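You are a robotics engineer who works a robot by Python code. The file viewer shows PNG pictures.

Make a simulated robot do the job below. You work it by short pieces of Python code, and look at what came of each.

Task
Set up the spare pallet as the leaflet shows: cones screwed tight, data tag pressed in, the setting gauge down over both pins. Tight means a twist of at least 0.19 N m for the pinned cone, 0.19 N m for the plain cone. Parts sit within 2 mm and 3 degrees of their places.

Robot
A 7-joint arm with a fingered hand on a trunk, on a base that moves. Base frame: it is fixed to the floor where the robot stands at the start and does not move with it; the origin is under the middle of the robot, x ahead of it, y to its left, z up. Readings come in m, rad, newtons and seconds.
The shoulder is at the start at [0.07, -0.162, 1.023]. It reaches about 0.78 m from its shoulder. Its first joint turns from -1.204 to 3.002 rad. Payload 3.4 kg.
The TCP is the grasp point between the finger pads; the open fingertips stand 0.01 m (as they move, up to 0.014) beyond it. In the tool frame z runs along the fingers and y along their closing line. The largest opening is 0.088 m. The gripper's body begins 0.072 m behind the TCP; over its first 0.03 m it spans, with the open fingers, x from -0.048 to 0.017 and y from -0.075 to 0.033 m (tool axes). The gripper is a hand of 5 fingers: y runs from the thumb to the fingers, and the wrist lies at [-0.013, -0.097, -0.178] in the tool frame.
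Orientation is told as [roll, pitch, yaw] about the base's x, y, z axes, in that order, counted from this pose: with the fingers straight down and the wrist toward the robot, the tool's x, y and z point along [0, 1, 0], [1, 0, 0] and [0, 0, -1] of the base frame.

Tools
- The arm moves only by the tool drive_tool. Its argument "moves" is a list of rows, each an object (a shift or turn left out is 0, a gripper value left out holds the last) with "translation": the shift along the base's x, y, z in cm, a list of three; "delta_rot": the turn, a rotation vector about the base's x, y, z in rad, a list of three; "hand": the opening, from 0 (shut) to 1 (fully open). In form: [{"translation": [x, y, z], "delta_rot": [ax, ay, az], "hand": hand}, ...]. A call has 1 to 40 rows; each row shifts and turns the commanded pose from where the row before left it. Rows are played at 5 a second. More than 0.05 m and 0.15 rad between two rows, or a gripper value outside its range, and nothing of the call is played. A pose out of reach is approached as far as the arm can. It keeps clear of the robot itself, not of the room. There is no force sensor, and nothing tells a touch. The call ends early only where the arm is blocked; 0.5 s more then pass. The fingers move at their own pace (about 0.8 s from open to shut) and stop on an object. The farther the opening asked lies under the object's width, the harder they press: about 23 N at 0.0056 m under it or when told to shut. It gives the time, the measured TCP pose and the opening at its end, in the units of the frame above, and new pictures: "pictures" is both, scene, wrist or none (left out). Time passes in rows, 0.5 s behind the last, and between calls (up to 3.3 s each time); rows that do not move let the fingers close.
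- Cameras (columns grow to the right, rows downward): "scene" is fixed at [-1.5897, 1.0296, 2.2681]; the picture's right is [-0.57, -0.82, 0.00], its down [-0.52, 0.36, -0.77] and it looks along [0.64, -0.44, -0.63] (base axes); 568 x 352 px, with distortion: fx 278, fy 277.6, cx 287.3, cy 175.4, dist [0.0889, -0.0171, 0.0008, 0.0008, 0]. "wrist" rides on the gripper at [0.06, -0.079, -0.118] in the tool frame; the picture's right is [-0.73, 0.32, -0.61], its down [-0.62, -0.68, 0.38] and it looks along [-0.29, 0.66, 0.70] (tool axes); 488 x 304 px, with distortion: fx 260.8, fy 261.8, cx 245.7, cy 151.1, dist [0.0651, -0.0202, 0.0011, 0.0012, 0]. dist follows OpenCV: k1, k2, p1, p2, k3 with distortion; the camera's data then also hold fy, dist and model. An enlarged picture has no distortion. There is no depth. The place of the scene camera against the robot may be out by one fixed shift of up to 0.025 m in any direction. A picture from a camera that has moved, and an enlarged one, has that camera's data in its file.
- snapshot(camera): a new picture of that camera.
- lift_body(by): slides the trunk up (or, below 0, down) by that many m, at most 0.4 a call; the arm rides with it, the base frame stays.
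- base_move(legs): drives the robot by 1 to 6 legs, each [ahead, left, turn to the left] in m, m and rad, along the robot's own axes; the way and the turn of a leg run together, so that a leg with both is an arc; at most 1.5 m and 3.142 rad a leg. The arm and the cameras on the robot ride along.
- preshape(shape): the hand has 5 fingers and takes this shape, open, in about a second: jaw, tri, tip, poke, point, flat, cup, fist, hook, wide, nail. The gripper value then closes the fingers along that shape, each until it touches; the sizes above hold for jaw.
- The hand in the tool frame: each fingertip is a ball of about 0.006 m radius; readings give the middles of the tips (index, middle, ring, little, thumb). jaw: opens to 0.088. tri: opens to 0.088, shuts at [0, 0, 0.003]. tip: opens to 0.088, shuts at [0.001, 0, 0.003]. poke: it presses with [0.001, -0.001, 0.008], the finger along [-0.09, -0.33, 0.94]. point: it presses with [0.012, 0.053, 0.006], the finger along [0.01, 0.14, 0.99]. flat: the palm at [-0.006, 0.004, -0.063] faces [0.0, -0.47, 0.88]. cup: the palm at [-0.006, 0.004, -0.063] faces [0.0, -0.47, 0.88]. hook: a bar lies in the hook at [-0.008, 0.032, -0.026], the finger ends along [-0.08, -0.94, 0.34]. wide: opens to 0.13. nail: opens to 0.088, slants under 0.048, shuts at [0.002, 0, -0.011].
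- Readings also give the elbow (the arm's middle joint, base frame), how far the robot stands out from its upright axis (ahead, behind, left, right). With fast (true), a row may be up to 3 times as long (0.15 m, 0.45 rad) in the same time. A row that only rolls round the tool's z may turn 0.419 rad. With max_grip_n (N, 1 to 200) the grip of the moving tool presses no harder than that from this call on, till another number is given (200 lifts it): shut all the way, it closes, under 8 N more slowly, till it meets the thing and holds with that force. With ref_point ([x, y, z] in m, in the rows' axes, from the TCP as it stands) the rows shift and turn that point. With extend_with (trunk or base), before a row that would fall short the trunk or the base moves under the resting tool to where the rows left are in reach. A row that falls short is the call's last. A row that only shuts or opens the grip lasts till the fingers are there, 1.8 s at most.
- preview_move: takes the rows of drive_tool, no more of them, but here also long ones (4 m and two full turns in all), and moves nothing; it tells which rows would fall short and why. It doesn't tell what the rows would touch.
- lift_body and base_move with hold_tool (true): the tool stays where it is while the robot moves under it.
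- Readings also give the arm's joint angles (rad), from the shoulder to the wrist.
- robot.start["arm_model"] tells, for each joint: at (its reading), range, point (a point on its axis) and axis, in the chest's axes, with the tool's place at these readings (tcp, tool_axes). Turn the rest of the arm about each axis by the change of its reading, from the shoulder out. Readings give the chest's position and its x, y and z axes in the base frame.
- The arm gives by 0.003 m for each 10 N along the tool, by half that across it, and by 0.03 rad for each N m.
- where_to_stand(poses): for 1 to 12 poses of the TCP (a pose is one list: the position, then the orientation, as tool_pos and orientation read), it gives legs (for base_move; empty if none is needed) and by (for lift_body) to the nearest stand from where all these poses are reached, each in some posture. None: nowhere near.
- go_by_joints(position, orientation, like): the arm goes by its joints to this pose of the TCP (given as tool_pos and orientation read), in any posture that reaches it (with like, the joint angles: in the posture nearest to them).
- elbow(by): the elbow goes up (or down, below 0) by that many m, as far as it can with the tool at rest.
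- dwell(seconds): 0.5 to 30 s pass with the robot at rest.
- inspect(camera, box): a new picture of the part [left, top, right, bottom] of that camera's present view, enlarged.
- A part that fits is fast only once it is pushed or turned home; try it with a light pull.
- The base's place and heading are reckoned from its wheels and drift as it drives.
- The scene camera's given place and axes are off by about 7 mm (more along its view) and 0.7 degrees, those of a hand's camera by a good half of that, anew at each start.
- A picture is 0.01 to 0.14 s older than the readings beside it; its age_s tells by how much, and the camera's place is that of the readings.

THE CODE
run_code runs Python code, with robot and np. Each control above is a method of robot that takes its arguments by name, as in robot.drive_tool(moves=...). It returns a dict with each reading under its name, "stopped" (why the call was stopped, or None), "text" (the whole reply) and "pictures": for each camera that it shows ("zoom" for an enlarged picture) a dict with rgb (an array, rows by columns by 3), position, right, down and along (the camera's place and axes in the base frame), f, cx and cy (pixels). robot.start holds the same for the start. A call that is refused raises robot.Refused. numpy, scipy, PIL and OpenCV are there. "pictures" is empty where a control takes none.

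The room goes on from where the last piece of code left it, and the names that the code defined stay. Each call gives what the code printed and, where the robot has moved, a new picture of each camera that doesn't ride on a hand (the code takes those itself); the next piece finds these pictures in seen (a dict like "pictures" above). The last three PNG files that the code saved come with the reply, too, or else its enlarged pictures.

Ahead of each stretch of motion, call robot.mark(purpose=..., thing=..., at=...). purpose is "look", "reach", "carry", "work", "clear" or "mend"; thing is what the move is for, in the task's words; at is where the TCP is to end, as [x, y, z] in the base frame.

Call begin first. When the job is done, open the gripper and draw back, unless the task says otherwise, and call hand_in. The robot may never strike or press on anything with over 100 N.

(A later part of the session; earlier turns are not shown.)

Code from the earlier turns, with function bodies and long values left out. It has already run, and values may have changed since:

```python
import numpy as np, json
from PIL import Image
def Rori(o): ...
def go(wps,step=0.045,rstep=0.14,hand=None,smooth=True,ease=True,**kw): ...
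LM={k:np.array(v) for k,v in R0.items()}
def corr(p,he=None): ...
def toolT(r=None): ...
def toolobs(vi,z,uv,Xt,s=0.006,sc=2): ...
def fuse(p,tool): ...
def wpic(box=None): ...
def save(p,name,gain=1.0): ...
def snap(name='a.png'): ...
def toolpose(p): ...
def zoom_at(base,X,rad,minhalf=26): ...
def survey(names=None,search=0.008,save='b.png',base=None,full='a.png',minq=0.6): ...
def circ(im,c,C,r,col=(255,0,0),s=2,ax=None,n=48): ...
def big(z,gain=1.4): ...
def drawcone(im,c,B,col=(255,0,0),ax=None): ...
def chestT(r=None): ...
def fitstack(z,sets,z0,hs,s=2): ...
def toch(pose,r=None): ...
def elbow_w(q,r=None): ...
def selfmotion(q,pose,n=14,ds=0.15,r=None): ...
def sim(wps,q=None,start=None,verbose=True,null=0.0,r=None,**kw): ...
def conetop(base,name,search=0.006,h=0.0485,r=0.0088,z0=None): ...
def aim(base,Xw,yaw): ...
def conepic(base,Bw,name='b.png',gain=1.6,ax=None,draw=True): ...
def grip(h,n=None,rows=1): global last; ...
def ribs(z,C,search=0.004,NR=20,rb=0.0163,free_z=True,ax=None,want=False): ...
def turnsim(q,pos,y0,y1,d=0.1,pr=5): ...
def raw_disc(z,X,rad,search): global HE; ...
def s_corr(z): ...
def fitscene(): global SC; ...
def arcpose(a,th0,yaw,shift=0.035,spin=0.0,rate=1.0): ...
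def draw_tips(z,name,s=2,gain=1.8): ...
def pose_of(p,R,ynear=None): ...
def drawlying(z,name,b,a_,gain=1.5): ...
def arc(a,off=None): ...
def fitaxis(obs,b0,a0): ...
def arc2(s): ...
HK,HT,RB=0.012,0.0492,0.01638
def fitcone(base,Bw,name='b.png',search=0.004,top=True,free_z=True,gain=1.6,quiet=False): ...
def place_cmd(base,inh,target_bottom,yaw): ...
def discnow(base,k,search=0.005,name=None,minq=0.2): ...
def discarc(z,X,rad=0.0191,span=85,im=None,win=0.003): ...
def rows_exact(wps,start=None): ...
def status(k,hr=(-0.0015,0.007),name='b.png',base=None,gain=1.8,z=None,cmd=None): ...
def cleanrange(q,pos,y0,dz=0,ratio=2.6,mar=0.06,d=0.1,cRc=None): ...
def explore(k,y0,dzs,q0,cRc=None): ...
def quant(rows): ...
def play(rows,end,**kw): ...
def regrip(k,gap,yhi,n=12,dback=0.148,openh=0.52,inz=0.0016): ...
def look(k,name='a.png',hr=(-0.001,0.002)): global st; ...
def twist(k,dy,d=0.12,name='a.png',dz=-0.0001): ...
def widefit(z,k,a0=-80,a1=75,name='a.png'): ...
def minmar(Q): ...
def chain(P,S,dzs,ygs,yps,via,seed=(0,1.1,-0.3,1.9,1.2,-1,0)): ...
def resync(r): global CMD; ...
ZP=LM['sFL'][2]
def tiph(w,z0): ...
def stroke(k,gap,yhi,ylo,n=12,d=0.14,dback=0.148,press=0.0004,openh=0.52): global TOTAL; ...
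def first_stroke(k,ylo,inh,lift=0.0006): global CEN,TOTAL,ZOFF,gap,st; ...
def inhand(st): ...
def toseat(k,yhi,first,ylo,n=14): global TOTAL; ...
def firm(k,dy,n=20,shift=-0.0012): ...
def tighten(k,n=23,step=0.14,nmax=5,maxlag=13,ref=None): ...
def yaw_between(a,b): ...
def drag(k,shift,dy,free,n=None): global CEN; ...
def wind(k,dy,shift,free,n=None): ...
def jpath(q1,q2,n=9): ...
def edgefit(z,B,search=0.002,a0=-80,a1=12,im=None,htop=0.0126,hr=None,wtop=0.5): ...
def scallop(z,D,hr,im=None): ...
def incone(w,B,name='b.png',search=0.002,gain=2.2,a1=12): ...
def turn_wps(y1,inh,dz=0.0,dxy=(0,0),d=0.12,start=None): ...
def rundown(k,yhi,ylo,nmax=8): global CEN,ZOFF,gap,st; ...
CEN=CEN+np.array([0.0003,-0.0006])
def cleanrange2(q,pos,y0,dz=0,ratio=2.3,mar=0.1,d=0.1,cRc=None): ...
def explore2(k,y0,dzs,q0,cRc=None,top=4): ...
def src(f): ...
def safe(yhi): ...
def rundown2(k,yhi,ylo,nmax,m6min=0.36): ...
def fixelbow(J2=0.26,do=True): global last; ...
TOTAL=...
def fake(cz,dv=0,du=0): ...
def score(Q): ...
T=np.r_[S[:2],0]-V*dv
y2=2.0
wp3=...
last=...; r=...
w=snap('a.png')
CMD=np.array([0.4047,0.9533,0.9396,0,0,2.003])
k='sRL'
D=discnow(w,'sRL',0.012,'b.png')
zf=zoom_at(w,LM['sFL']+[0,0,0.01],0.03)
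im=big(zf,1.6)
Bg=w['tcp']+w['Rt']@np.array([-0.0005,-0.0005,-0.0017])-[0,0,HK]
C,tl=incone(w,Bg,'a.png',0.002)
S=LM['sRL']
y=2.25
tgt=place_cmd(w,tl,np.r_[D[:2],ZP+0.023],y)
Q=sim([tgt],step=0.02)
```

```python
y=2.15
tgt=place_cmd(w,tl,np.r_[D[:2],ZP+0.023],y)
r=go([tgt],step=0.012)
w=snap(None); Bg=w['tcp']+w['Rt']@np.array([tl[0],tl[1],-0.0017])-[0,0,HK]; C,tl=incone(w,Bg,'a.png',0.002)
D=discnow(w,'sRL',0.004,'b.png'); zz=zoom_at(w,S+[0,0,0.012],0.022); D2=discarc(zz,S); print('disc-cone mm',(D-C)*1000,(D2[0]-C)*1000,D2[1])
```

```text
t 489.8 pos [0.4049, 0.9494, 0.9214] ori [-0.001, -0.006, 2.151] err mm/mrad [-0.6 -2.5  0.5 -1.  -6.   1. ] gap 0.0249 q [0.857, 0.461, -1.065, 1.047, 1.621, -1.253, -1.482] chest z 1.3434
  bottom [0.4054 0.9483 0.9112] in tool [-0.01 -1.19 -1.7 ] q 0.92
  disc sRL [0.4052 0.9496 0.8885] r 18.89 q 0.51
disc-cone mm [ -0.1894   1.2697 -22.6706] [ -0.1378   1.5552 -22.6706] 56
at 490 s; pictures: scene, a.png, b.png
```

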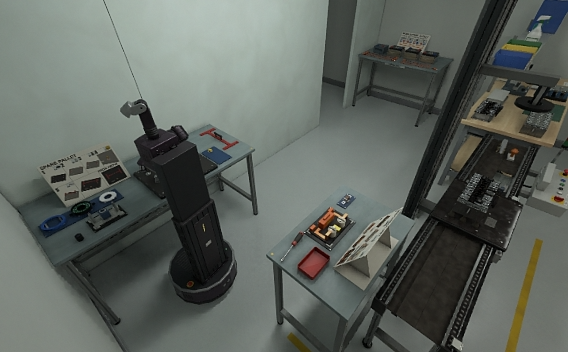

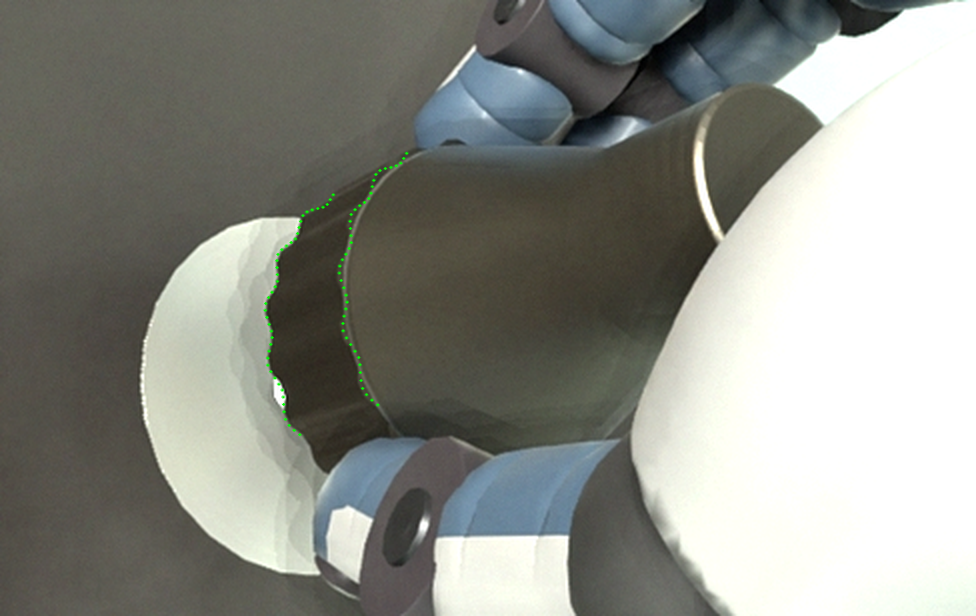

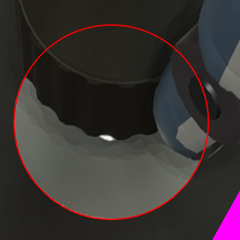

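```python
t1=CMD+np.r_[-0.00015,0.0014,-(0.0227-0.015),0,0,0]
wp=[CMD+np.r_[-0.00015,0.0014,-0.004,0,0,0],t1]+[t1-[0,0,d_,0,0,0] for d_ in (0.003,0.0055,0.008,0.010,0.0118)]
r=play(rows_exact(wp),wp[-1])
st=status(k,hr=(0.002,0.013),name='a.png'); print(last['fingertips'])
```

```text
t 491.5 pos [0.4059, 0.952, 0.9039] ori [-0.005, -0.003, 2.152] err mm/mrad [ 0.5 -1.3  2.5 -5.  -3.   2. ] gap 0.0251 q [0.845, 0.422, -1.065, 0.969, 1.611, -1.234, -1.534] chest z 1.3457
  sRL gap 5.06 side -0.09 | phase 0.3 (q 0.74, rim 43) | disc-LM [-0.5  0.1] | in tool [ 0.2 -1.3 -1.6] | tcp-cmd [ 0.5 -2.   2.6]
[[0.0071, 0.0164, 0.0032], [-0.0073, 0.0162, 0.002], [-0.021, -0.0047, -0.0552], [-0.0316, -0.0046, -0.0596], [0.0, -0.0209, 0.0016]]
at 491 s; pictures: scene, a.png
```

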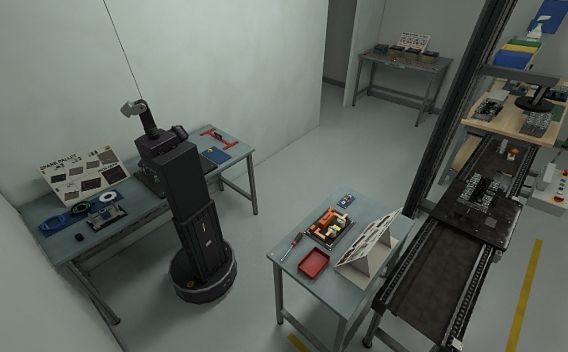

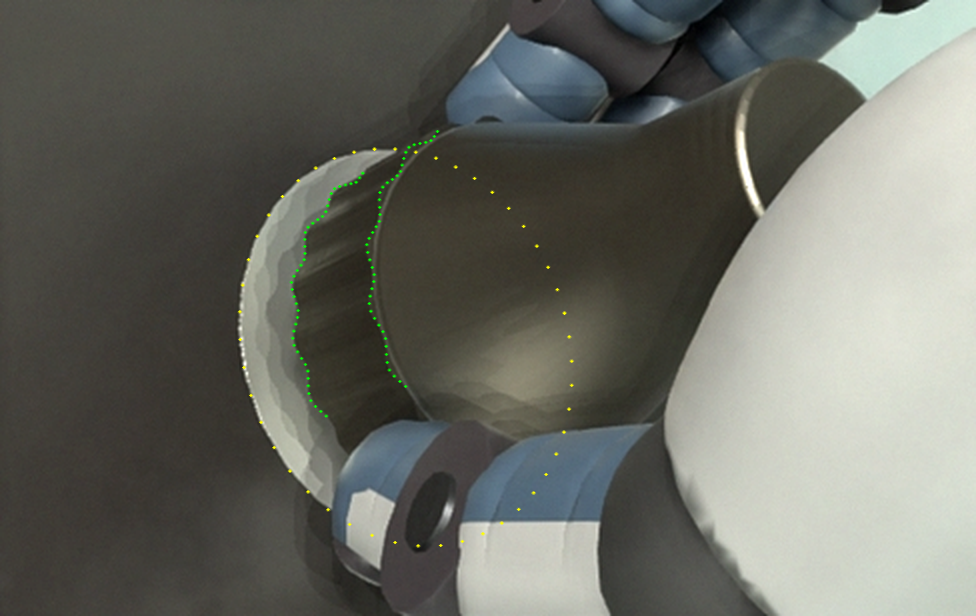

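```python
SLOW=None
robot.mark(purpose='work',thing='plain cone',at=[float(S[0]),float(S[1]),0.899])
print(cleanrange2(np.array(last['joint angles']),CMD[:3],CMD[5],ratio=2.6,mar=0.05))
ZOFF=0.0005
first_stroke(k,0.08,st['tool'].copy())
```

```text
([0.1, 2.4], [array([ 0.3747,  0.3212, -0.7539,  1.6263, -0.0443, -1.3103,  0.9867]), array([ 0.905 ,  0.3271, -1.0941,  0.777 ,  1.6313, -1.3572, -1.7733])], 0.78)
rows 15 end [ 0.37  0.29 -0.73  1.61 -0.08 -1.35  1.03] margin [1.52 0.69 1.5  0.87 1.25 0.07 1.46] maxstep [0.05 0.06 0.05 0.1  0.19 0.1  0.25] min|J6| 0.79 err 0.0 elbow [0.1769 0.7065 1.072 ]
t 495.2 pos [0.4061, 0.9497, 0.9049] ori [0.002, -0.001, 0.077] err mm/mrad [-1.2 -2.3  2.9  2.  -1.  -3. ] gap 0.0256 q [0.361, 0.297, -0.723, 1.627, -0.087, -1.351, 1.021] chest z 1.3465
  sRL gap 4.75 side -0.03 | phase 10.1 (q 0.82, rim 44) | disc-LM [-1.5 -0.2] | in tool [-0.3 -0.2 -0.5] | tcp-cmd [-1.6 -1.9  2.8]
[0.349, -2.443] CEN-LM [-0.9929  2.0943]
at 495 s; pictures: scene, a.png
```

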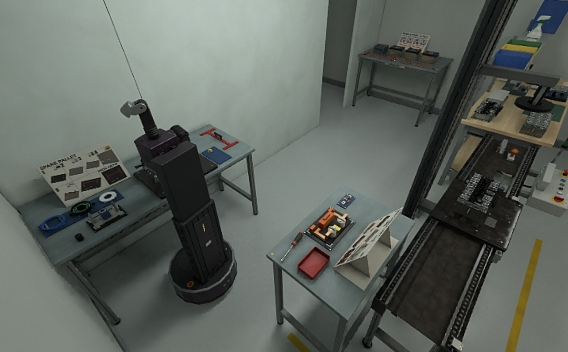

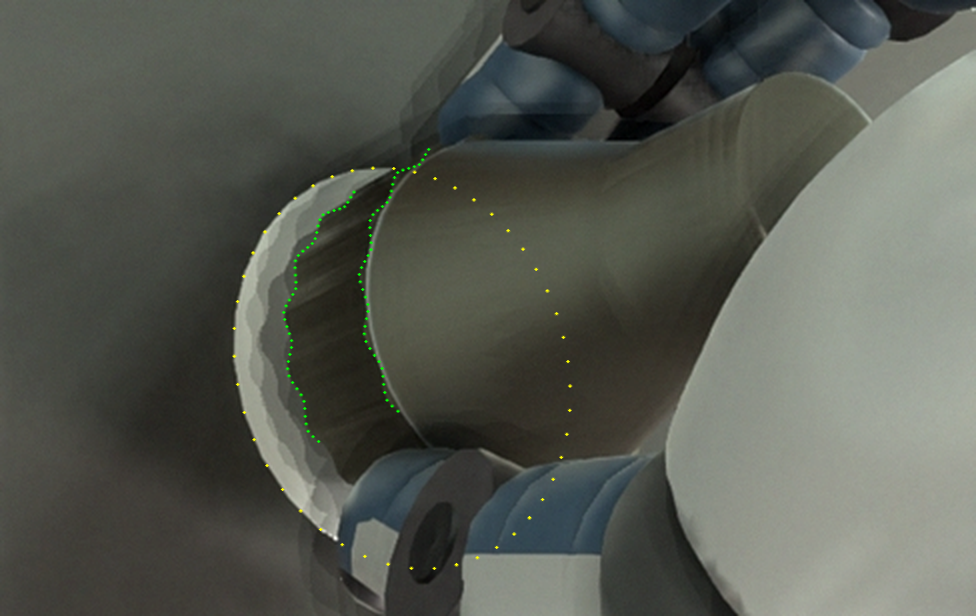

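```python
ZOFF=0.0013
rundown2(k,2.33,0.1,4)
```

```text
safe [0.77 0.24 0.07]
t 501.5 pos [0.4049, 0.9516, 0.9024] ori [-0.007, -0.002, 2.333] err mm/mrad [-0.7 -0.9  0.1 -7.  -2.   3. ] gap 0.0259 q [0.939, 0.377, -1.227, 0.833, 1.751, -1.288, -1.747] chest z 1.3453
t 505.3 pos [0.4053, 0.9516, 0.9035] ori [-0.002, -0.001, 0.096] err mm/mrad [-1.1 -0.6  2.  -2.  -1.  -4. ] gap 0.0227 q [0.45, 0.382, -0.887, 1.628, -0.002, -1.347, 1.148] chest z 1.347
  sRL gap 4.19 side -0.00 | phase 13.8 (q 0.90, rim 41) | disc-LM [-1.4  0.3] | in tool [-1.1 -0.5 -1.2] | tcp-cmd [-0.5 -0.7  2. ]
     total 4.3 progress 0.56 [0.0, -2.443]
ZOFF 0.0016195452371515727 CEN-LM [-0.9755  1.8218]
  safe [0.65 0.29 0.08]
t 511.5 pos [0.4047, 0.9521, 0.9019] ori [-0.006, -0.005, 2.327] err mm/mrad [-0.9 -0.1  0.4 -6.  -5.  -3. ] gap 0.0236 q [0.942, 0.377, -1.243, 0.824, 1.772, -1.278, -1.754] chest z 1.3465
t 515.3 pos [0.406, 0.9497, 0.9025] ori [0.001, 0.002, 0.097] err mm/mrad [-0.5 -2.2  1.9  1.   2.  -3. ] gap 0.0217 q [0.492, 0.414, -0.955, 1.627, 0.035, -1.342, 1.204] chest z 1.3463
  sRL gap 3.73 side -0.04 | phase 11.0 (q 0.85, rim 39) | disc-LM [-1.3 -0.4] | in tool [-0.2 -0.8 -2.2] | tcp-cmd [-0.1 -2.   1.4]
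     total 6.53 progress 0.46 [0.0, -2.443]
ZOFF 0.001421073926677494 CEN-LM [-1.0329  1.7598]
  safe [0.6  0.31 0.08]
t 521.4 pos [0.4061, 0.9513, 0.9012] ori [-0.008, -0.008, 2.331] err mm/mrad [ 0.5 -0.8  0.  -8.  -8.   1. ] gap 0.026 q [0.969, 0.386, -1.309, 0.827, 1.831, -1.253, -1.761] chest z 1.3454
t 525.2 pos [0.4066, 0.9512, 0.9013] ori [-0.001, 0.003, 0.1] err mm/mrad [ 0.2 -0.6  1.  -1.   3.   0. ] gap 0.0225 q [0.546, 0.445, -1.042, 1.627, 0.073, -1.34, 1.271] chest z 1.3462
  sRL gap 3.23 side -0.11 | phase 5.5 (q 0.80, rim 38) | disc-LM [-0.6  0.6] | in tool [-0.2 -0.2 -2.3] | tcp-cmd [ 0.  -1.   1.1]
     total 8.76 progress 0.49 [0.0, -1.222]
ZOFF 0.0011948814315396379 CEN-LM [-0.9436  1.7186]
  safe [0.54 0.34 0.09]
t 531.8 pos [0.4057, 0.9511, 0.9008] ori [-0.001, -0.006, 2.331] err mm/mrad [ 0.1 -1.  -0.1 -1.  -6.   1. ] gap 0.0248 q [1.0, 0.387, -1.403, 0.815, 1.911, -1.222, -1.777] chest z 1.3462
t 535.7 pos [0.4062, 0.9512, 0.9016] ori [0.001, -0.003, 0.097] err mm/mrad [-0.3 -0.6  1.5  1.  -3.  -3. ] gap 0.0247 q [0.585, 0.466, -1.112, 1.628, 0.094, -1.333, 1.332] chest z 1.3469
  sRL gap 2.75 side -0.00 | phase 16.6 (q 0.77, rim 38) | disc-LM [-1.4  0.1] | in tool [-0.7 -0.3 -1.9] | tcp-cmd [-0.8 -0.9  1.3]
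     total 10.99 progress 0.48 [0.0, -1.222]
ZOFF 0.0011500866824819909 CEN-LM [-0.8645  1.5407]
at 536 s; pictures: scene, a.png
```

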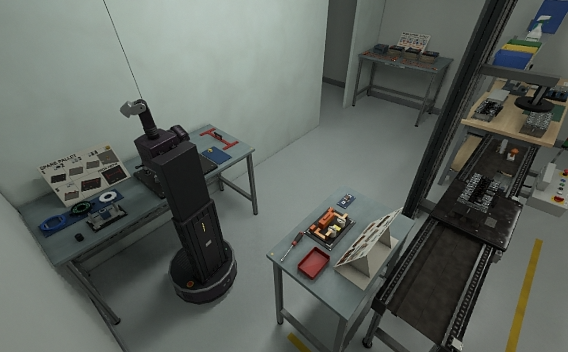

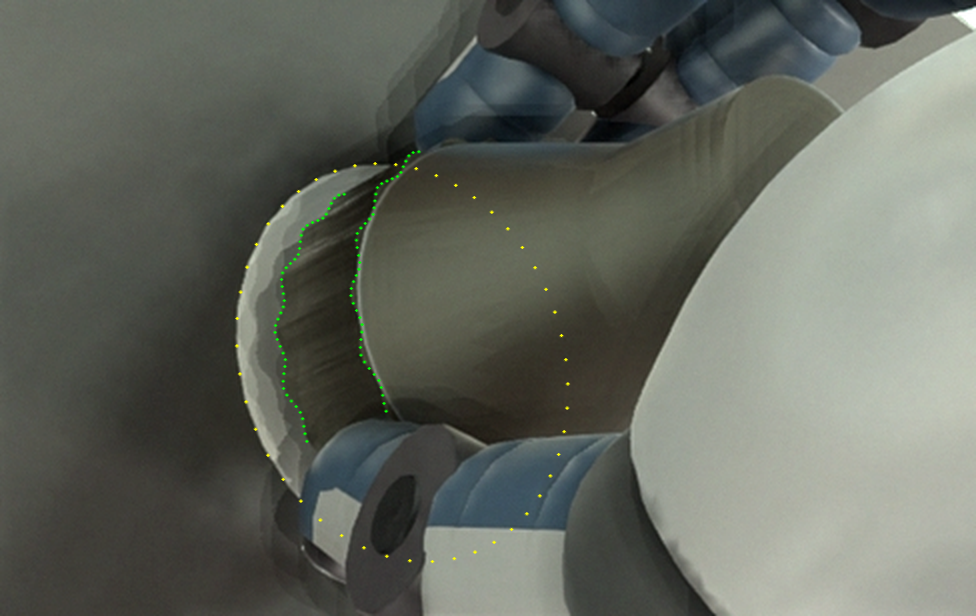

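```python
grip(0.52); fixelbow(0.25)
print(safe(2.25))
rundown2(k,2.25,0.1,1)
rundown2(k,2.33,0.1,4,m6min=0.42)
```

```text
t 537.3 gap 0.0463 pos [0.4047, 0.9507, 0.9012] [0.0, -0.002, 0.102] tips [[0.0063, 0.029, 0.0037], [-0.0072, 0.029, 0.0035], [0.0003, -0.0307, 0.002]] None
target [ 0.33  0.26 -0.65  1.62 -0.11 -1.32  0.94] by -0.047
[0.363, 0.309, -0.735, 1.632, -0.07, -1.34, 1.012] [0.405, 0.9507, 0.9014] [0.0, 0.0, 0.102] None
(np.float64(0.7576492688672984), np.float64(0.251138184681503), np.float64(0.08228237521699744))
  safe [0.76 0.25 0.08]
t 543.7 pos [0.4045, 0.9509, 0.9018] ori [0.003, -0.004, 2.245] err mm/mrad [-1.3 -1.1  1.3  3.  -4.  -5. ] gap 0.0254 q [0.892, 0.393, -1.141, 0.878, 1.682, -1.265, -1.658] chest z 1.3459
t 547.7 pos [0.4063, 0.95, 0.9018] ori [-0.001, -0.007, 0.099] err mm/mrad [-0.3 -1.6  2.1 -1.  -7.  -1. ] gap 0.0239 q [0.4, 0.346, -0.808, 1.627, -0.049, -1.337, 1.084] chest z 1.3455
  sRL gap 2.45 side -0.14 | phase 4.0 (q 0.61, rim 42) | disc-LM [-0.6 -0.1] | in tool [ 0.2 -0.2 -1. ] | tcp-cmd [-0.  -1.9  2.3]
     total 13.14 progress 0.31 [0.349, -2.443]
ZOFF 0.0015441197043657377 CEN-LM [-0.7878  1.5939]
  safe [0.71 0.27 0.08]
t 554.2 pos [0.4058, 0.9502, 0.9006] ori [-0.002, -0.005, 2.332] err mm/mrad [-0.  -1.8  0.8 -2.  -5.   2. ] gap 0.0236 q [0.939, 0.368, -1.234, 0.806, 1.763, -1.286, -1.766] chest z 1.345
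t 558.0 pos [0.4044, 0.95, 0.899] ori [0.005, -0.005, 0.1] err mm/mrad [-2.2 -1.7  0.1  5.  -5.   0. ] gap 0.0231 q [0.457, 0.393, -0.904, 1.627, 0.005, -1.333, 1.166] chest z 1.3452
  sRL gap 1.80 side -0.03 | phase 1.9 (q 0.68, rim 40) | disc-LM [-2.2  0. ] | in tool [-0.1 -0.6 -2.3] | tcp-cmd [-1.3 -1.4  1.1]
     total 15.37 progress 0.65 [0.0, -2.443]
ZOFF 0.0013184302391797585 CEN-LM [-0.8159  1.5547]
  safe [0.64 0.3  0.08]
t 564.5 pos [0.4061, 0.9516, 0.9007] ori [-0.007, -0.004, 2.329] err mm/mrad [ 0.3 -0.3  1.3 -7.  -4.  -1. ] gap 0.0258 q [0.948, 0.372, -1.257, 0.81, 1.784, -1.274, -1.766] chest z 1.3468
t 568.5 pos [0.4072, 0.9503, 0.9007] ori [0.001, -0.003, 0.099] err mm/mrad [ 0.6 -1.3  2.2  1.  -3.  -1. ] gap 0.0258 q [0.501, 0.421, -0.979, 1.623, 0.037, -1.335, 1.225] chest z 1.3449
  sRL gap 1.51 side -0.01 | phase 3.8 (q 0.64, rim 39) | disc-LM [ 0.1 -0.6] | in tool [-0.6  0.4 -1.6] | tcp-cmd [-0.  -1.6  1.9]
     total 17.6 progress 0.29 [0.0, -2.443]
ZOFF 0.0014171972385792625 CEN-LM [-0.5852  1.4359]
  safe [0.59 0.32 0.09]
t 574.6 pos [0.4057, 0.9509, 0.9005] ori [0.002, -0.001, 2.33] err mm/mrad [-0.3 -0.9  1.5  2.  -1.   0. ] gap 0.0254 q [0.977, 0.377, -1.335, 0.806, 1.847, -1.25, -1.766] chest z 1.3447
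t 578.4 pos [0.4061, 0.9509, 0.9003] ori [0.004, -0.001, 0.098] err mm/mrad [-0.7 -0.6  2.2  4.  -1.  -2. ] gap 0.0241 q [0.552, 0.449, -1.058, 1.625, 0.073, -1.332, 1.288] chest z 1.3455
  sRL gap 0.95 side 0.03 | phase 2.1 (q 0.62, rim 39) | disc-LM [-1.2  0.4] | in tool [-0.5 -0.5 -1.9] | tcp-cmd [-0.7 -0.5  1.4]
     total 19.83 progress 0.56 [0.0, -1.222]
ZOFF 0.0013686675605440826 CEN-LM [-0.5798  1.3064]
  safe [0.52 0.35 0.09]
t 584.5 pos [0.4064, 0.9501, 0.8989] ori [-0.004, -0.007, 2.332] err mm/mrad [ 0.4 -1.6  0.4 -4.  -7.   2. ] gap 0.026 q [0.998, 0.379, -1.401, 0.796, 1.915, -1.223, -1.794] chest z 1.3457
t 588.3 pos [0.4057, 0.9511, 0.8993] ori [0.001, -0.005, 0.099] err mm/mrad [-1.2 -0.3  1.7  1.  -5.  -1. ] gap 0.0238 q [0.599, 0.469, -1.136, 1.62, 0.101, -1.325, 1.349] chest z 1.346
  sRL gap 0.61 side 0.02 | phase 16.1 (q 0.67, rim 39) | disc-LM [-0.8  0.3] | in tool [-0.5 -0.4 -1.7] | tcp-cmd [-0.4 -0.5  1.8]
     total 22.06 progress 0.35 [0.175, -1.222]
ZOFF 0.001418877998148595 CEN-LM [-0.5356  1.1849]
at 588 s; pictures: scene, a.png
```

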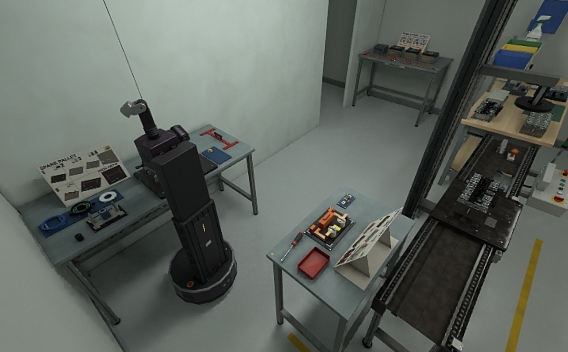

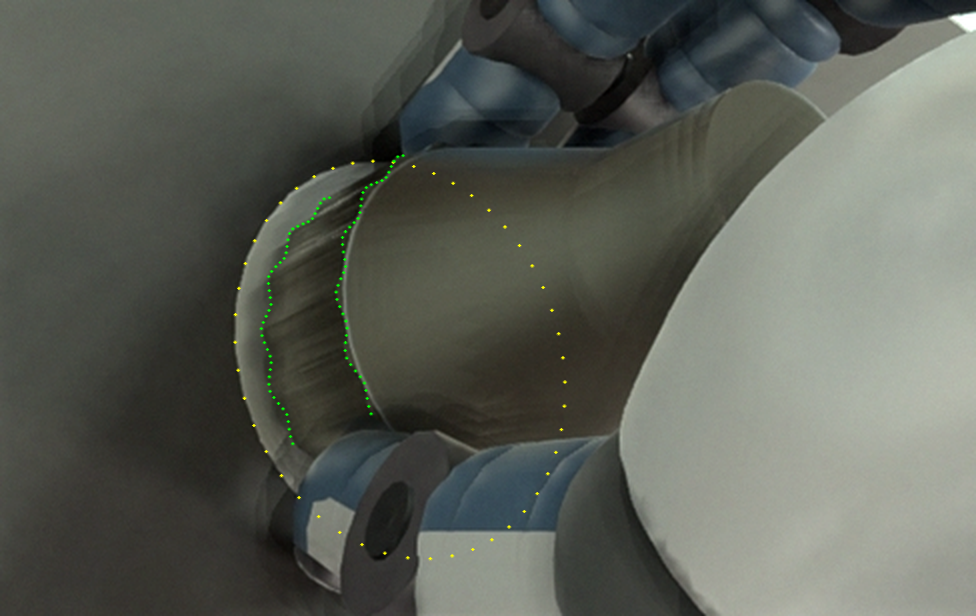

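```python
rundown2(k,2.33,0.1,1,m6min=0.42)
print(safe(1.7))
regrip(k,0.0001,1.7,20,inz=0.0015); s0=look(k,None); ref=inhand(s0)
FREE=CMD[:2]+(Rori(CMD[3:])@np.r_[s0['tool'][:2],0])[:2]
for dy in (0.45,0.26,0.26,0.2):
    s_=twist(k,dy,d=0.1); TOTAL+=dy; lag=(inhand(s_)-ref+4)%18-4; print('     >>> total',round(TOTAL,2),'lag',round(lag,1))
    if lag>3.5: break
```

```text
safe [0.45 0.39 0.1 ]
t 594.4 pos [0.4053, 0.9498, 0.899] ori [-0.008, -0.002, 2.331] err mm/mrad [-0.8 -1.8  0.9 -8.  -2.   1. ] gap 0.0243 q [1.038, 0.391, -1.515, 0.815, 2.007, -1.173, -1.798] chest z 1.3456
t 598.1 pos [0.4058, 0.9494, 0.899] ori [0.001, -0.005, 0.103] err mm/mrad [-1.1 -1.9  1.8  1.  -5.   3. ] gap 0.0222 q [0.663, 0.497, -1.239, 1.62, 0.141, -1.306, 1.422] chest z 1.3456
  sRL gap 0.08 side 0.03 | phase 0.7 (q 0.65, rim 40) | disc-LM [-2.1 -0.1] | in tool [ 0.9 -0.7 -1.9] | tcp-cmd [-1.3 -2.1  1.5]
     total 24.29 progress 0.53 [0.175, -1.047]
ZOFF 0.0013902240777626854 CEN-LM [-0.6056  1.4013]
(np.float64(0.34988783467333406), np.float64(0.4696594234492038), np.float64(0.10731141615524598))
t 603.3 pos [0.4054, 0.9506, 0.8993] ori [-0.001, -0.004, 1.699] err mm/mrad [-0.9 -1.3  1.6 -1.  -4.  -1. ] gap 0.0264 q [1.059, 0.606, -1.679, 1.243, 1.904, -0.607, -1.045] chest z 1.3452
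  sRL gap 0.28 side -0.06 | phase 0.9 (q 0.56, rim 40) | disc-LM [-0.6 -0.3] | in tool [ 0.  -0.2 -1.7] | tcp-cmd [ 0.1 -2.1  1.4]
     in-hand phase 11.6 yaw err mrad -1.7 tips [[0.0071, 0.0181, 0.0036], [-0.0068, 0.0177, 0.0031], [0.0006, -0.0188, 0.0022]]
t 604.9 pos [0.4054, 0.9501, 0.8992] ori [-0.006, -0.004, 1.253] err mm/mrad [-1.1 -1.8  1.6 -6.  -4.   3. ] gap 0.0227 q [1.157, 0.653, -1.909, 1.468, 1.077, -0.328, 0.222] chest z 1.3452
  sRL gap 0.31 side -0.15 | phase 15.5 (q 0.56, rim 41) | disc-LM [-1.   0.3] | in tool [-0.1  0.5 -1.3] | tcp-cmd [-0.8 -2.   1.9]
     in-hand phase 15.7 yaw err mrad 2.3 tips [[0.0071, 0.0181, 0.0036], [-0.0083, 0.0169, 0.0029], [-0.0011, -0.0185, 0.0018]]
     >>> total 24.74 lag 4.2
at 605 s; pictures: scene, a.png
```

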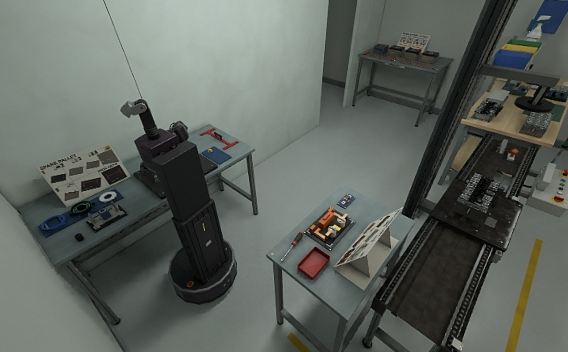

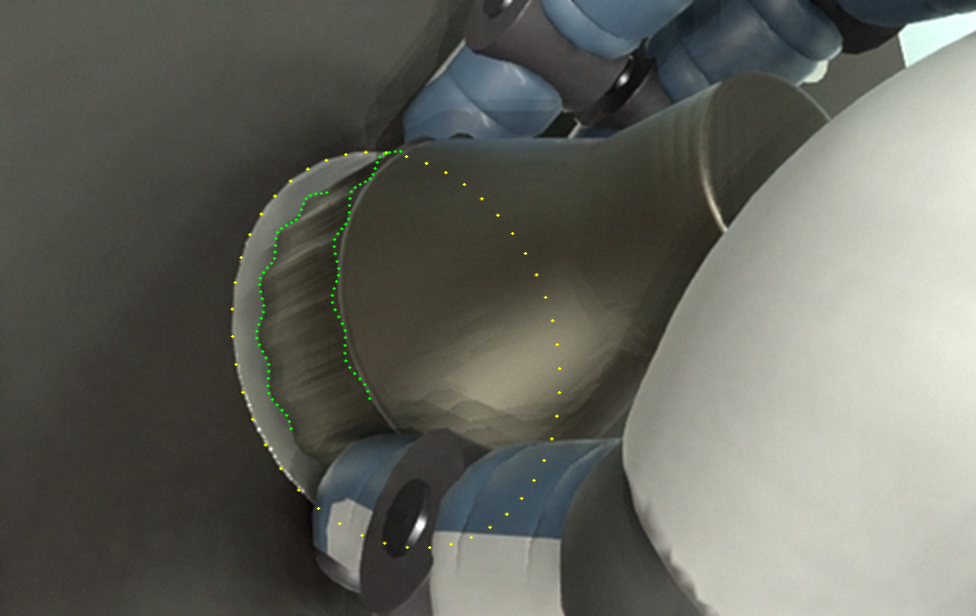

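```python
for i in range(5):
    m,g=wind(k,0.17,-0.0004 if i<2 else 0.0,FREE); TOTAL+=0.17
    if m<4.5: break
```

```text
t 605.9 pos [0.4053, 0.9501, 0.8993] ori [0.001, -0.005, 1.082] err mm/mrad [-1.6 -1.6  1.7  1.  -5.   2. ] gap 0.0225 q [1.019, 0.684, -1.703, 1.531, 0.768, -0.489, 0.527] chest z 1.3452
  sRL gap 0.20 side -0.06 | phase 7.7 (q 0.58, rim 42) | disc-LM [-1.3 -0. ] | in tool [-0.1  0.2 -1.7] | tcp-cmd [-1.5 -1.9  1.4]
     in-hand phase 17.8 yaw err mrad 0.0 tips [[0.0085, 0.0182, 0.0031], [-0.0083, 0.0169, 0.0029], [-0.0027, -0.0189, 0.0027]]
     >>> cone moved 7.8 of 9.7 deg, arm gives 0.7 mm
t 606.9 pos [0.4064, 0.9497, 0.8994] ori [0.0, 0.0, 0.914] err mm/mrad [-1.  -1.8  1.8  0.   0.   4. ] gap 0.0224 q [0.923, 0.682, -1.573, 1.576, 0.578, -0.635, 0.745] chest z 1.3446
  sRL gap 0.18 side -0.03 | phase 1.9 (q 0.62, rim 44) | disc-LM [-0.6 -0.1] | in tool [ 0.2  0.3 -1.6] | tcp-cmd [-1.  -2.   1.4]
     in-hand phase 3.6 yaw err mrad 2.9 tips [[0.0079, 0.0169, 0.0027], [-0.0083, 0.0169, 0.0029], [-0.0027, -0.0189, 0.0027]]
     >>> cone moved 5.7 of 9.7 deg, arm gives 0.8 mm
t 607.8 pos [0.4065, 0.9492, 0.8993] ori [-0.001, -0.003, 0.746] err mm/mrad [-0.9 -2.2  1.7 -1.  -3.   6. ] gap 0.023 q [0.845, 0.667, -1.478, 1.614, 0.429, -0.778, 0.935] chest z 1.3446
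  sRL gap 0.18 side -0.05 | phase 14.1 (q 0.62, rim 45) | disc-LM [-0.9 -0.3] | in tool [ 0.7  0.5 -1.7] | tcp-cmd [-1.3 -2.6  1.4]
     in-hand phase 7.4 yaw err mrad 5.9 tips [[0.0079, 0.0169, 0.0027], [-0.0083, 0.0169, 0.0029], [-0.002, -0.0179, 0.0021]]
     >>> cone moved 5.8 of 9.7 deg, arm gives 0.4 mm
t 608.8 pos [0.4062, 0.949, 0.8992] ori [0.0, -0.006, 0.575] err mm/mrad [-1.3 -2.4  1.6  0.  -6.   5. ] gap 0.023 q [0.787, 0.635, -1.41, 1.635, 0.325, -0.923, 1.098] chest z 1.3446
  sRL gap -0.03 side 0.04 | phase 7.4 (q 0.58, rim 45) | disc-LM [-1.   0.1] | in tool [ 1.4  0.  -1.8] | tcp-cmd [-0.8 -2.5  1.1]
     in-hand phase 10.5 yaw err mrad 3.7 tips [[0.0071, 0.0167, 0.0028], [-0.0076, 0.016, 0.0024], [-0.0018, -0.0185, 0.0015]]
     >>> cone moved 6.7 of 9.7 deg, arm gives -0.5 mm
t 609.7 pos [0.4063, 0.9486, 0.8993] ori [-0.004, -0.007, 0.405] err mm/mrad [-1.2 -2.7  1.7 -4.  -7.   5. ] gap 0.0229 q [0.761, 0.597, -1.382, 1.642, 0.25, -1.061, 1.255] chest z 1.3449
  sRL gap -0.00 side -0.00 | phase 0.4 (q 0.61, rim 44) | disc-LM [-1.7 -0.2] | in tool [ 1.8 -0.3 -1.8] | tcp-cmd [-1.3 -2.9  1.1]
     in-hand phase 13.2 yaw err mrad 4.3 tips [[0.0071, 0.0167, 0.0028], [-0.0076, 0.016, 0.0024], [-0.0018, -0.0185, 0.0015]]
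     >>> cone moved 7.1 of 9.7 deg, arm gives -0.8 mm
at 610 s; pictures: scene, a.png
```

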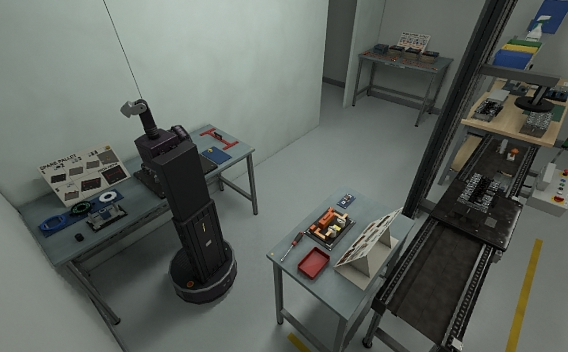

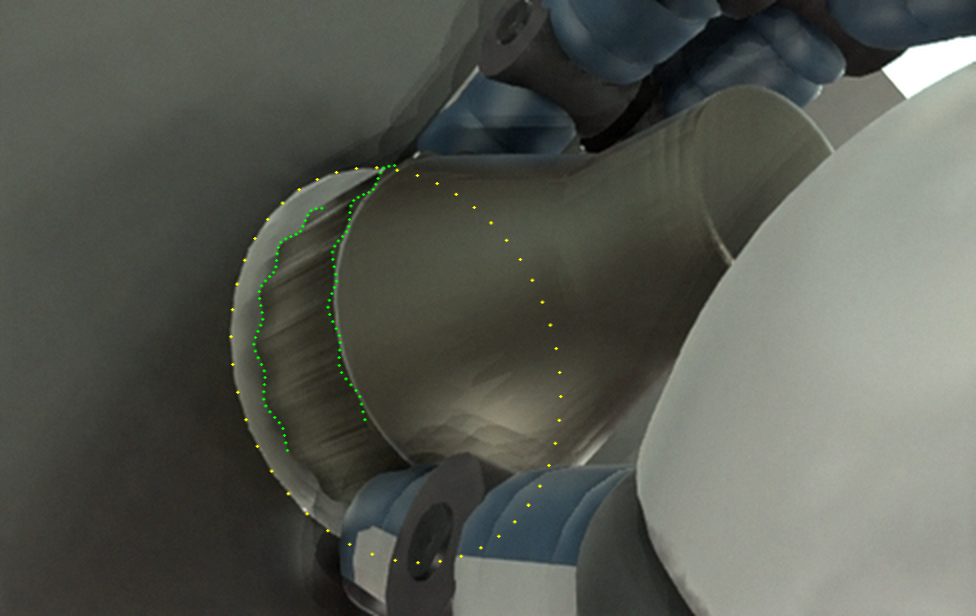

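```python
m,g=wind(k,0.08,-0.0025,FREE)
m,g=wind(k,0.10,-0.0008,FREE)
```

```text
t 610.4 pos [0.4073, 0.9474, 0.8985] ori [0.001, -0.006, 0.33] err mm/mrad [-1.2 -1.6  0.9  1.  -6.  10. ] gap 0.0229 q [0.745, 0.581, -1.36, 1.642, 0.227, -1.117, 1.309] chest z 1.3449
  sRL gap -0.03 side -0.11 | phase 17.6 (q 0.63, rim 45) | disc-LM [-1.1 -0.1] | in tool [ 2.8 -0.7 -2. ] | tcp-cmd [-1.1 -1.4  0.9]
     in-hand phase 16.7 yaw err mrad 10.4 tips [[0.0081, 0.018, 0.0032], [-0.0076, 0.016, 0.0024], [-0.0018, -0.0185, 0.0015]]
     >>> cone moved 0.8 of 4.6 deg, arm gives 0.6 mm
t 611.2 pos [0.4082, 0.9423, 0.8984] ori [-0.012, 0.002, 0.224] err mm/mrad [ -0.6  -5.9   0.8 -12.    2.    4. ] gap 0.0213 q [0.73, 0.555, -1.335, 1.632, 0.206, -1.21, 1.375] chest z 1.3451
  sRL gap -0.01 side -0.09 | phase 0.2 (q 0.69, rim 48) | disc-LM [-1.2  0.6] | in tool [ 9.3  0.3 -2. ] | tcp-cmd [-1.2 -6.7  1. ]
     in-hand phase 5.4 yaw err mrad 3.1 tips [[0.0064, 0.0182, 0.0026], [-0.008, 0.0095, 0.0002], [0.0017, -0.0166, 0.002]]
     >>> cone moved -0.6 of 5.7 deg, arm gives -5.2 mm
at 611 s; pictures: scene, a.png
```

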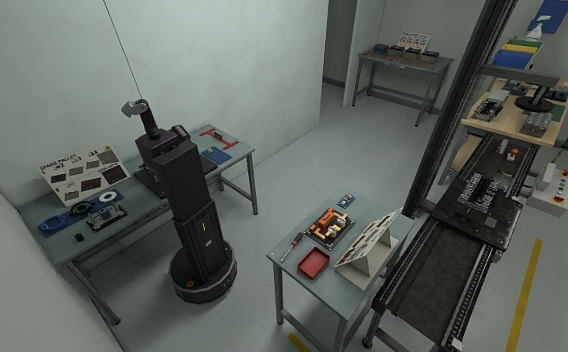

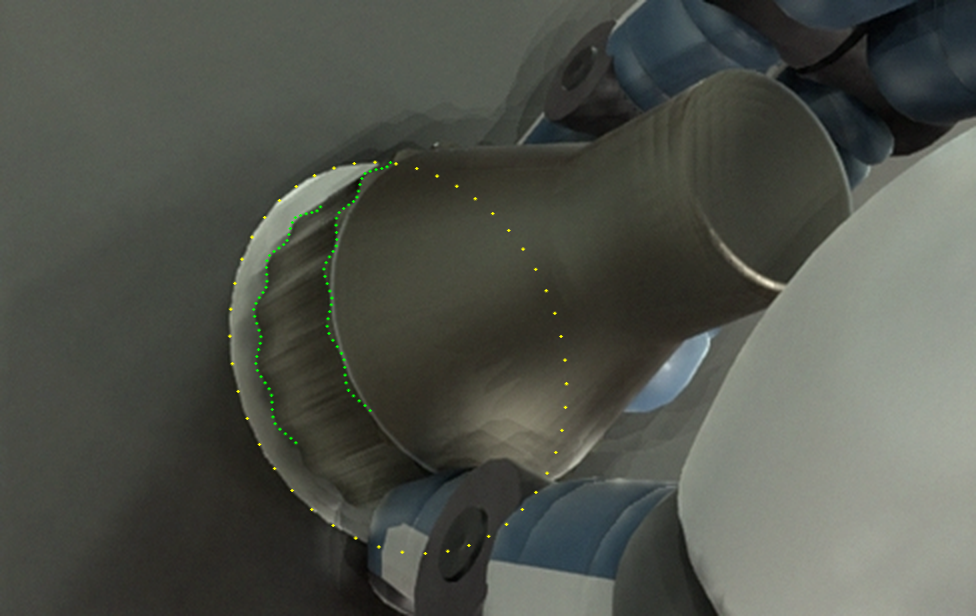

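```python
grip(0.6); s1=look(k,None)
CEN_=CMD[:2]+(Rori(CMD[3:])@np.r_[s1['tool'][:2],0])[:2]; print('axis in cmd',(CEN_-LM[k][:2])*1000,(CEN-LM[k][:2])*1000)
CEN=0.5*(CEN+CEN_)
regrip(k,0.0,0.85,22,inz=0.0015,openh=0.6); s0=look(k,None); ref=inhand(s0)
FREE=CMD[:2]+(Rori(CMD[3:])@np.r_[s0['tool'][:2],0])[:2]
m,g=wind(k,0.2,-0.0006,FREE)
```

```text
t 612.6 gap 0.052 pos [0.4066, 0.9479, 0.8988] [-0.005, 0.001, 0.224] tips [[0.0078, 0.0312, 0.0028], [-0.0071, 0.0319, 0.0028], [0.0, -0.0332, 0.0024]] None
  sRL gap -0.10 side 0.04 | phase 0.5 (q 0.74, rim 59) | disc-LM [-1.5  0.7] | in tool [ 2.9 -1.2 -1.5] | tcp-cmd [-1.5  0.   1.3]
     in-hand phase 5.8 yaw err mrad 2.3 tips [[0.0078, 0.0312, 0.0028], [-0.0071, 0.0319, 0.0028], [0.0, -0.0332, 0.0024]]
axis in cmd [0.0428 0.6615] [-0.6056  1.4013]
t 616.5 pos [0.4067, 0.9489, 0.8999] ori [-0.004, -0.001, 0.841] err mm/mrad [-0.3 -2.5  2.3 -4.  -1.  -9. ] gap 0.023 q [0.881, 0.675, -1.518, 1.593, 0.508, -0.703, 0.824] chest z 1.3458
  sRL gap 0.05 side -0.04 | phase 0.2 (q 0.65, rim 41) | disc-LM [-1.3 -0.3] | in tool [ 1.6 -0.2 -1.3] | tcp-cmd [-0.1 -2.6  1.6]
     in-hand phase 6.1 yaw err mrad -10.0 tips [[0.0066, 0.0183, 0.003], [-0.0069, 0.0174, 0.003], [0.0013, -0.0189, 0.0018]]
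t 617.9 pos [0.4071, 0.9493, 0.8989] ori [0.002, -0.003, 0.65] err mm/mrad [-0.4 -1.7  1.3  2.  -3.   0. ] gap 0.0219 q [0.806, 0.649, -1.428, 1.627, 0.372, -0.859, 1.019] chest z 1.3458
  sRL gap 0.03 side -0.06 | phase 17.4 (q 0.57, rim 45) | disc-LM [-1.2 -0.9] | in tool [ 0.9 -0.1 -1.1] | tcp-cmd [-1.2 -2.6  1.8]
     in-hand phase 16.2 yaw err mrad -1.5 tips [[0.0083, 0.017, 0.0035], [-0.0084, 0.0166, 0.0036], [-0.0023, -0.0187, 0.0018]]
     >>> cone moved 0.8 of 11.5 deg, arm gives 1.3 mm
at 618 s; pictures: scene, a.png
```

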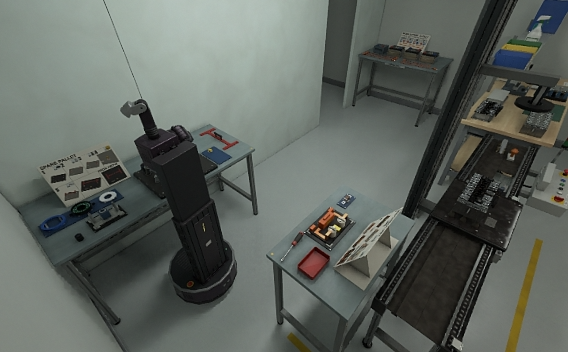

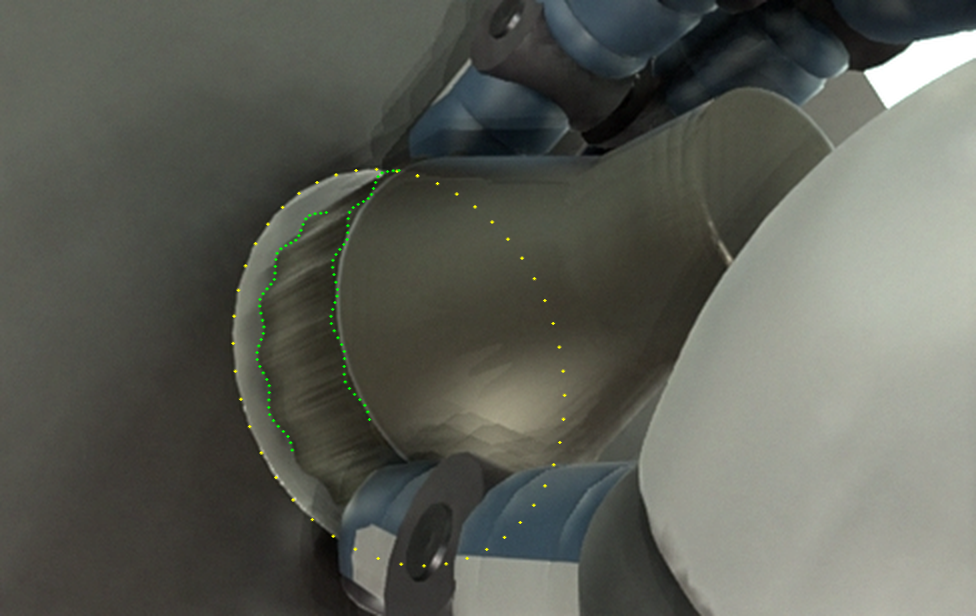

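```python
m,g=wind(k,0.05,-0.0018,FREE)
y0=toolpose(st['z'])[5]; t0=st['tool'].copy(); ph0=st['ph']; o0=last['orientation'][2]
if m<1.5:
    robot.mark(purpose='clear',thing='plain cone',at=[float(x) for x in CMD[:3]+[0,0,0.06]])
    grip(0.6); s1=look(k,'a.png')
    print('spring-back mrad',(toolpose(s1['z'])[5]-y0)*1000,(last['orientation'][2]-o0)*1000,'mm',(s1['tool']-t0)*1000,'cone moved',np.degrees(s1['ph']-ph0))
```

```text
t 618.6 pos [0.4078, 0.9483, 0.8998] ori [0.002, -0.006, 0.607] err mm/mrad [-0.8 -1.2  2.2  2.  -6.   7. ] gap 0.0215 q [0.791, 0.644, -1.41, 1.63, 0.344, -0.888, 1.059] chest z 1.3456
  sRL gap 0.05 side -0.08 | phase 17.8 (q 0.58, rim 45) | disc-LM [-0.3 -0.2] | in tool [ 2.   0.  -1.2] | tcp-cmd [-0.8 -1.3  1.8]
     in-hand phase 1.1 yaw err mrad 5.6 tips [[0.0083, 0.017, 0.0035], [-0.0084, 0.0153, 0.002], [-0.0023, -0.0187, 0.0018]]
     >>> cone moved -0.4 of 2.9 deg, arm gives 2.0 mm
t 620.1 gap 0.0523 pos [0.4072, 0.9471, 0.899] [0.001, -0.006, 0.603] tips [[0.0069, 0.032, 0.0029], [-0.008, 0.0322, 0.0046], [0.0003, -0.0331, 0.0018]] None
  sRL gap 0.00 side 0.01 | phase 0.0 (q 0.68, rim 60) | disc-LM [-1.1 -1. ] | in tool [ 2.9 -0.2 -1.3] | tcp-cmd [-1.  -2.8  1.6]
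     in-hand phase 1.5 yaw err mrad 1.9 tips [[0.0069, 0.032, 0.0029], [-0.008, 0.0322, 0.0046], [0.0003, -0.0331, 0.0018]]
spring-back mrad -3.6315936188998643 -4.0000000000000036 mm [ 0.9112 -0.2566 -0.1547] cone moved -17.776016229525712
at 620 s; pictures: scene, a.png
```

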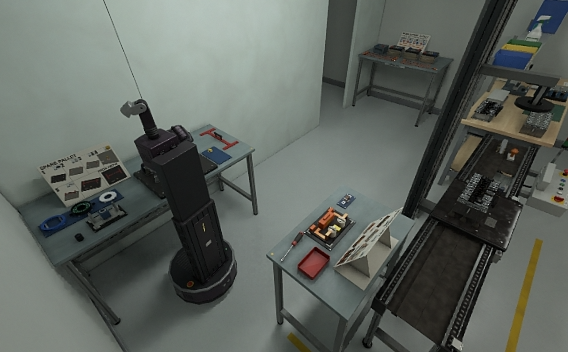

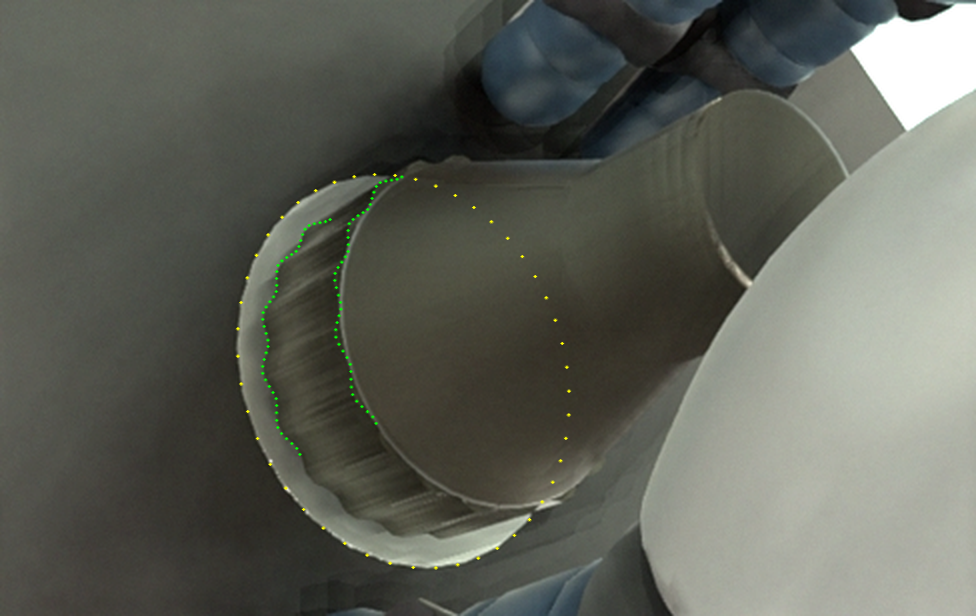

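```python
robot.mark(purpose='work',thing='plain cone',at=[float(S[0]),float(S[1]),0.899])
ax=CMD[:2]+(Rori(CMD[3:])@np.r_[s1['tool'][:2],0])[:2]; print((ax-LM[k][:2])*1000,(CEN-LM[k][:2])*1000)
yh=0.9
CEN=CEN+(Rori([0,0,yh])@np.array([0.002,0,0]))[:2]
regrip(k,0.0,yh,23,inz=0.0019,openh=0.6); s0=look(k,None); ref=inhand(s0)
FREE=CMD[:2]+(Rori(CMD[3:])@np.r_[s0['tool'][:2],0])[:2]
m,g=wind(k,0.24,-0.0006,FREE)
```

```text
[-0.1682  1.7343] [-0.2814  1.0314]
t 623.2 pos [0.4055, 0.9518, 0.8985] ori [-0.005, -0.004, 0.895] err mm/mrad [ 0.1 -0.9  1.3 -5.  -4.  -5. ] gap 0.0233 q [0.899, 0.677, -1.546, 1.585, 0.538, -0.66, 0.775] chest z 1.3457
  sRL gap 0.11 side 0.00 | phase 0.1 (q 0.67, rim 37) | disc-LM [-0.8 -0.3] | in tool [-2.2 -0.4 -2.2] | tcp-cmd [-0.7 -1.3  1.2]
     in-hand phase 2.8 yaw err mrad -5.4 tips [[0.0067, 0.0153, 0.0035], [-0.0065, 0.0182, 0.0028], [0.0006, -0.0196, 0.002]]
t 624.8 pos [0.4031, 0.9535, 0.8987] ori [0.0, -0.001, 0.667] err mm/mrad [-2.9  1.3  1.5  0.  -1.   7. ] gap 0.0213 q [0.806, 0.644, -1.435, 1.63, 0.372, -0.857, 1.011] chest z 1.346
  sRL gap 0.01 side -0.05 | phase 17.6 (q 0.58, rim 41) | disc-LM [-1.3  0.3] | in tool [-4.4  0.1 -2.5] | tcp-cmd [-3.1  1.5  0.8]
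     in-hand phase 15.4 yaw err mrad 7.0 tips [[0.0065, 0.0149, 0.0036], [-0.0066, 0.0187, 0.0049], [-0.005, -0.0186, 0.0021]]
     >>> cone moved 0.5 of 13.8 deg, arm gives 2.8 mm
at 625 s; pictures: scene, a.png
```

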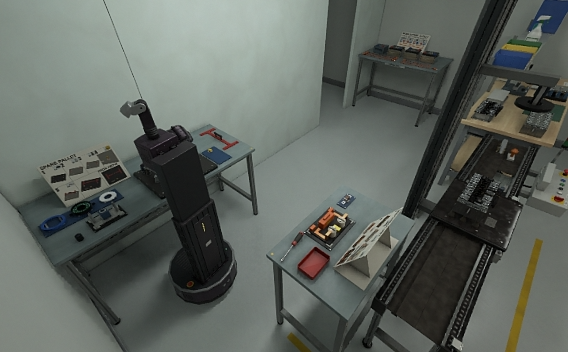

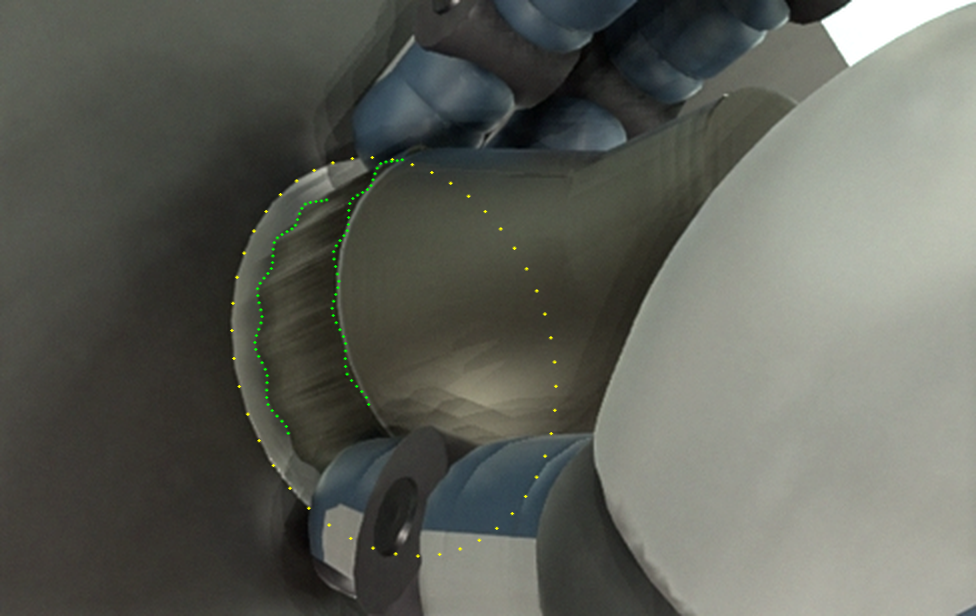

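```python
m,g=wind(k,0.03,-0.0024,FREE)
y0=toolpose(st['z'])[5]; t0=st['tool'].copy(); ph0=st['ph']; o0=last['orientation'][2]
if m<1.5:
    robot.mark(purpose='clear',thing='plain cone',at=[float(x) for x in CMD[:3]+[0,0,0.06]])
    grip(0.6); s1=look(k,'a.png')
    print('spring-back mrad',(toolpose(s1['z'])[5]-y0)*1000,(last['orientation'][2]-o0)*1000,'mm',(s1['tool']-t0)*1000,'cone moved',np.degrees(s1['ph']-ph0))
```

```text
t 625.3 pos [0.4034, 0.9537, 0.8979] ori [0.005, -0.004, 0.65] err mm/mrad [-4.   3.4  0.7  5.  -4.  20. ] gap 0.0208 q [0.799, 0.644, -1.426, 1.63, 0.361, -0.864, 1.03] chest z 1.346
  sRL gap 0.01 side -0.08 | phase 0.4 (q 0.61, rim 41) | disc-LM [-1.4  0.2] | in tool [-3.5 -0.  -2.7] | tcp-cmd [-4.   2.8  0.6]
     in-hand phase 17.3 yaw err mrad 17.8 tips [[0.0094, 0.0154, 0.0026], [-0.0066, 0.0187, 0.0049], [-0.0045, -0.0188, 0.0021]]
     >>> cone moved -0.8 of 1.7 deg, arm gives 4.4 mm
t 626.9 gap 0.052 pos [0.4048, 0.9479, 0.8979] [0.002, 0.0, 0.635] tips [[0.0079, 0.0318, 0.0028], [-0.0077, 0.0319, 0.0029], [0.0, -0.0329, 0.0021]] None
  sRL gap -0.05 side -0.05 | phase 17.7 (q 0.67, rim 56) | disc-LM [-1.7 -0.1] | in tool [ 0.9  0.9 -2.7] | tcp-cmd [-2.4 -1.6  0.6]
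     in-hand phase 17.5 yaw err mrad 2.9 tips [[0.0079, 0.0318, 0.0028], [-0.0077, 0.0319, 0.0029], [0.0, -0.0329, 0.0021]]
spring-back mrad -14.934610918411085 -15.000000000000014 mm [4.381  0.9073 0.0542] cone moved 17.34967826163216
at 627 s; pictures: scene, a.png
```

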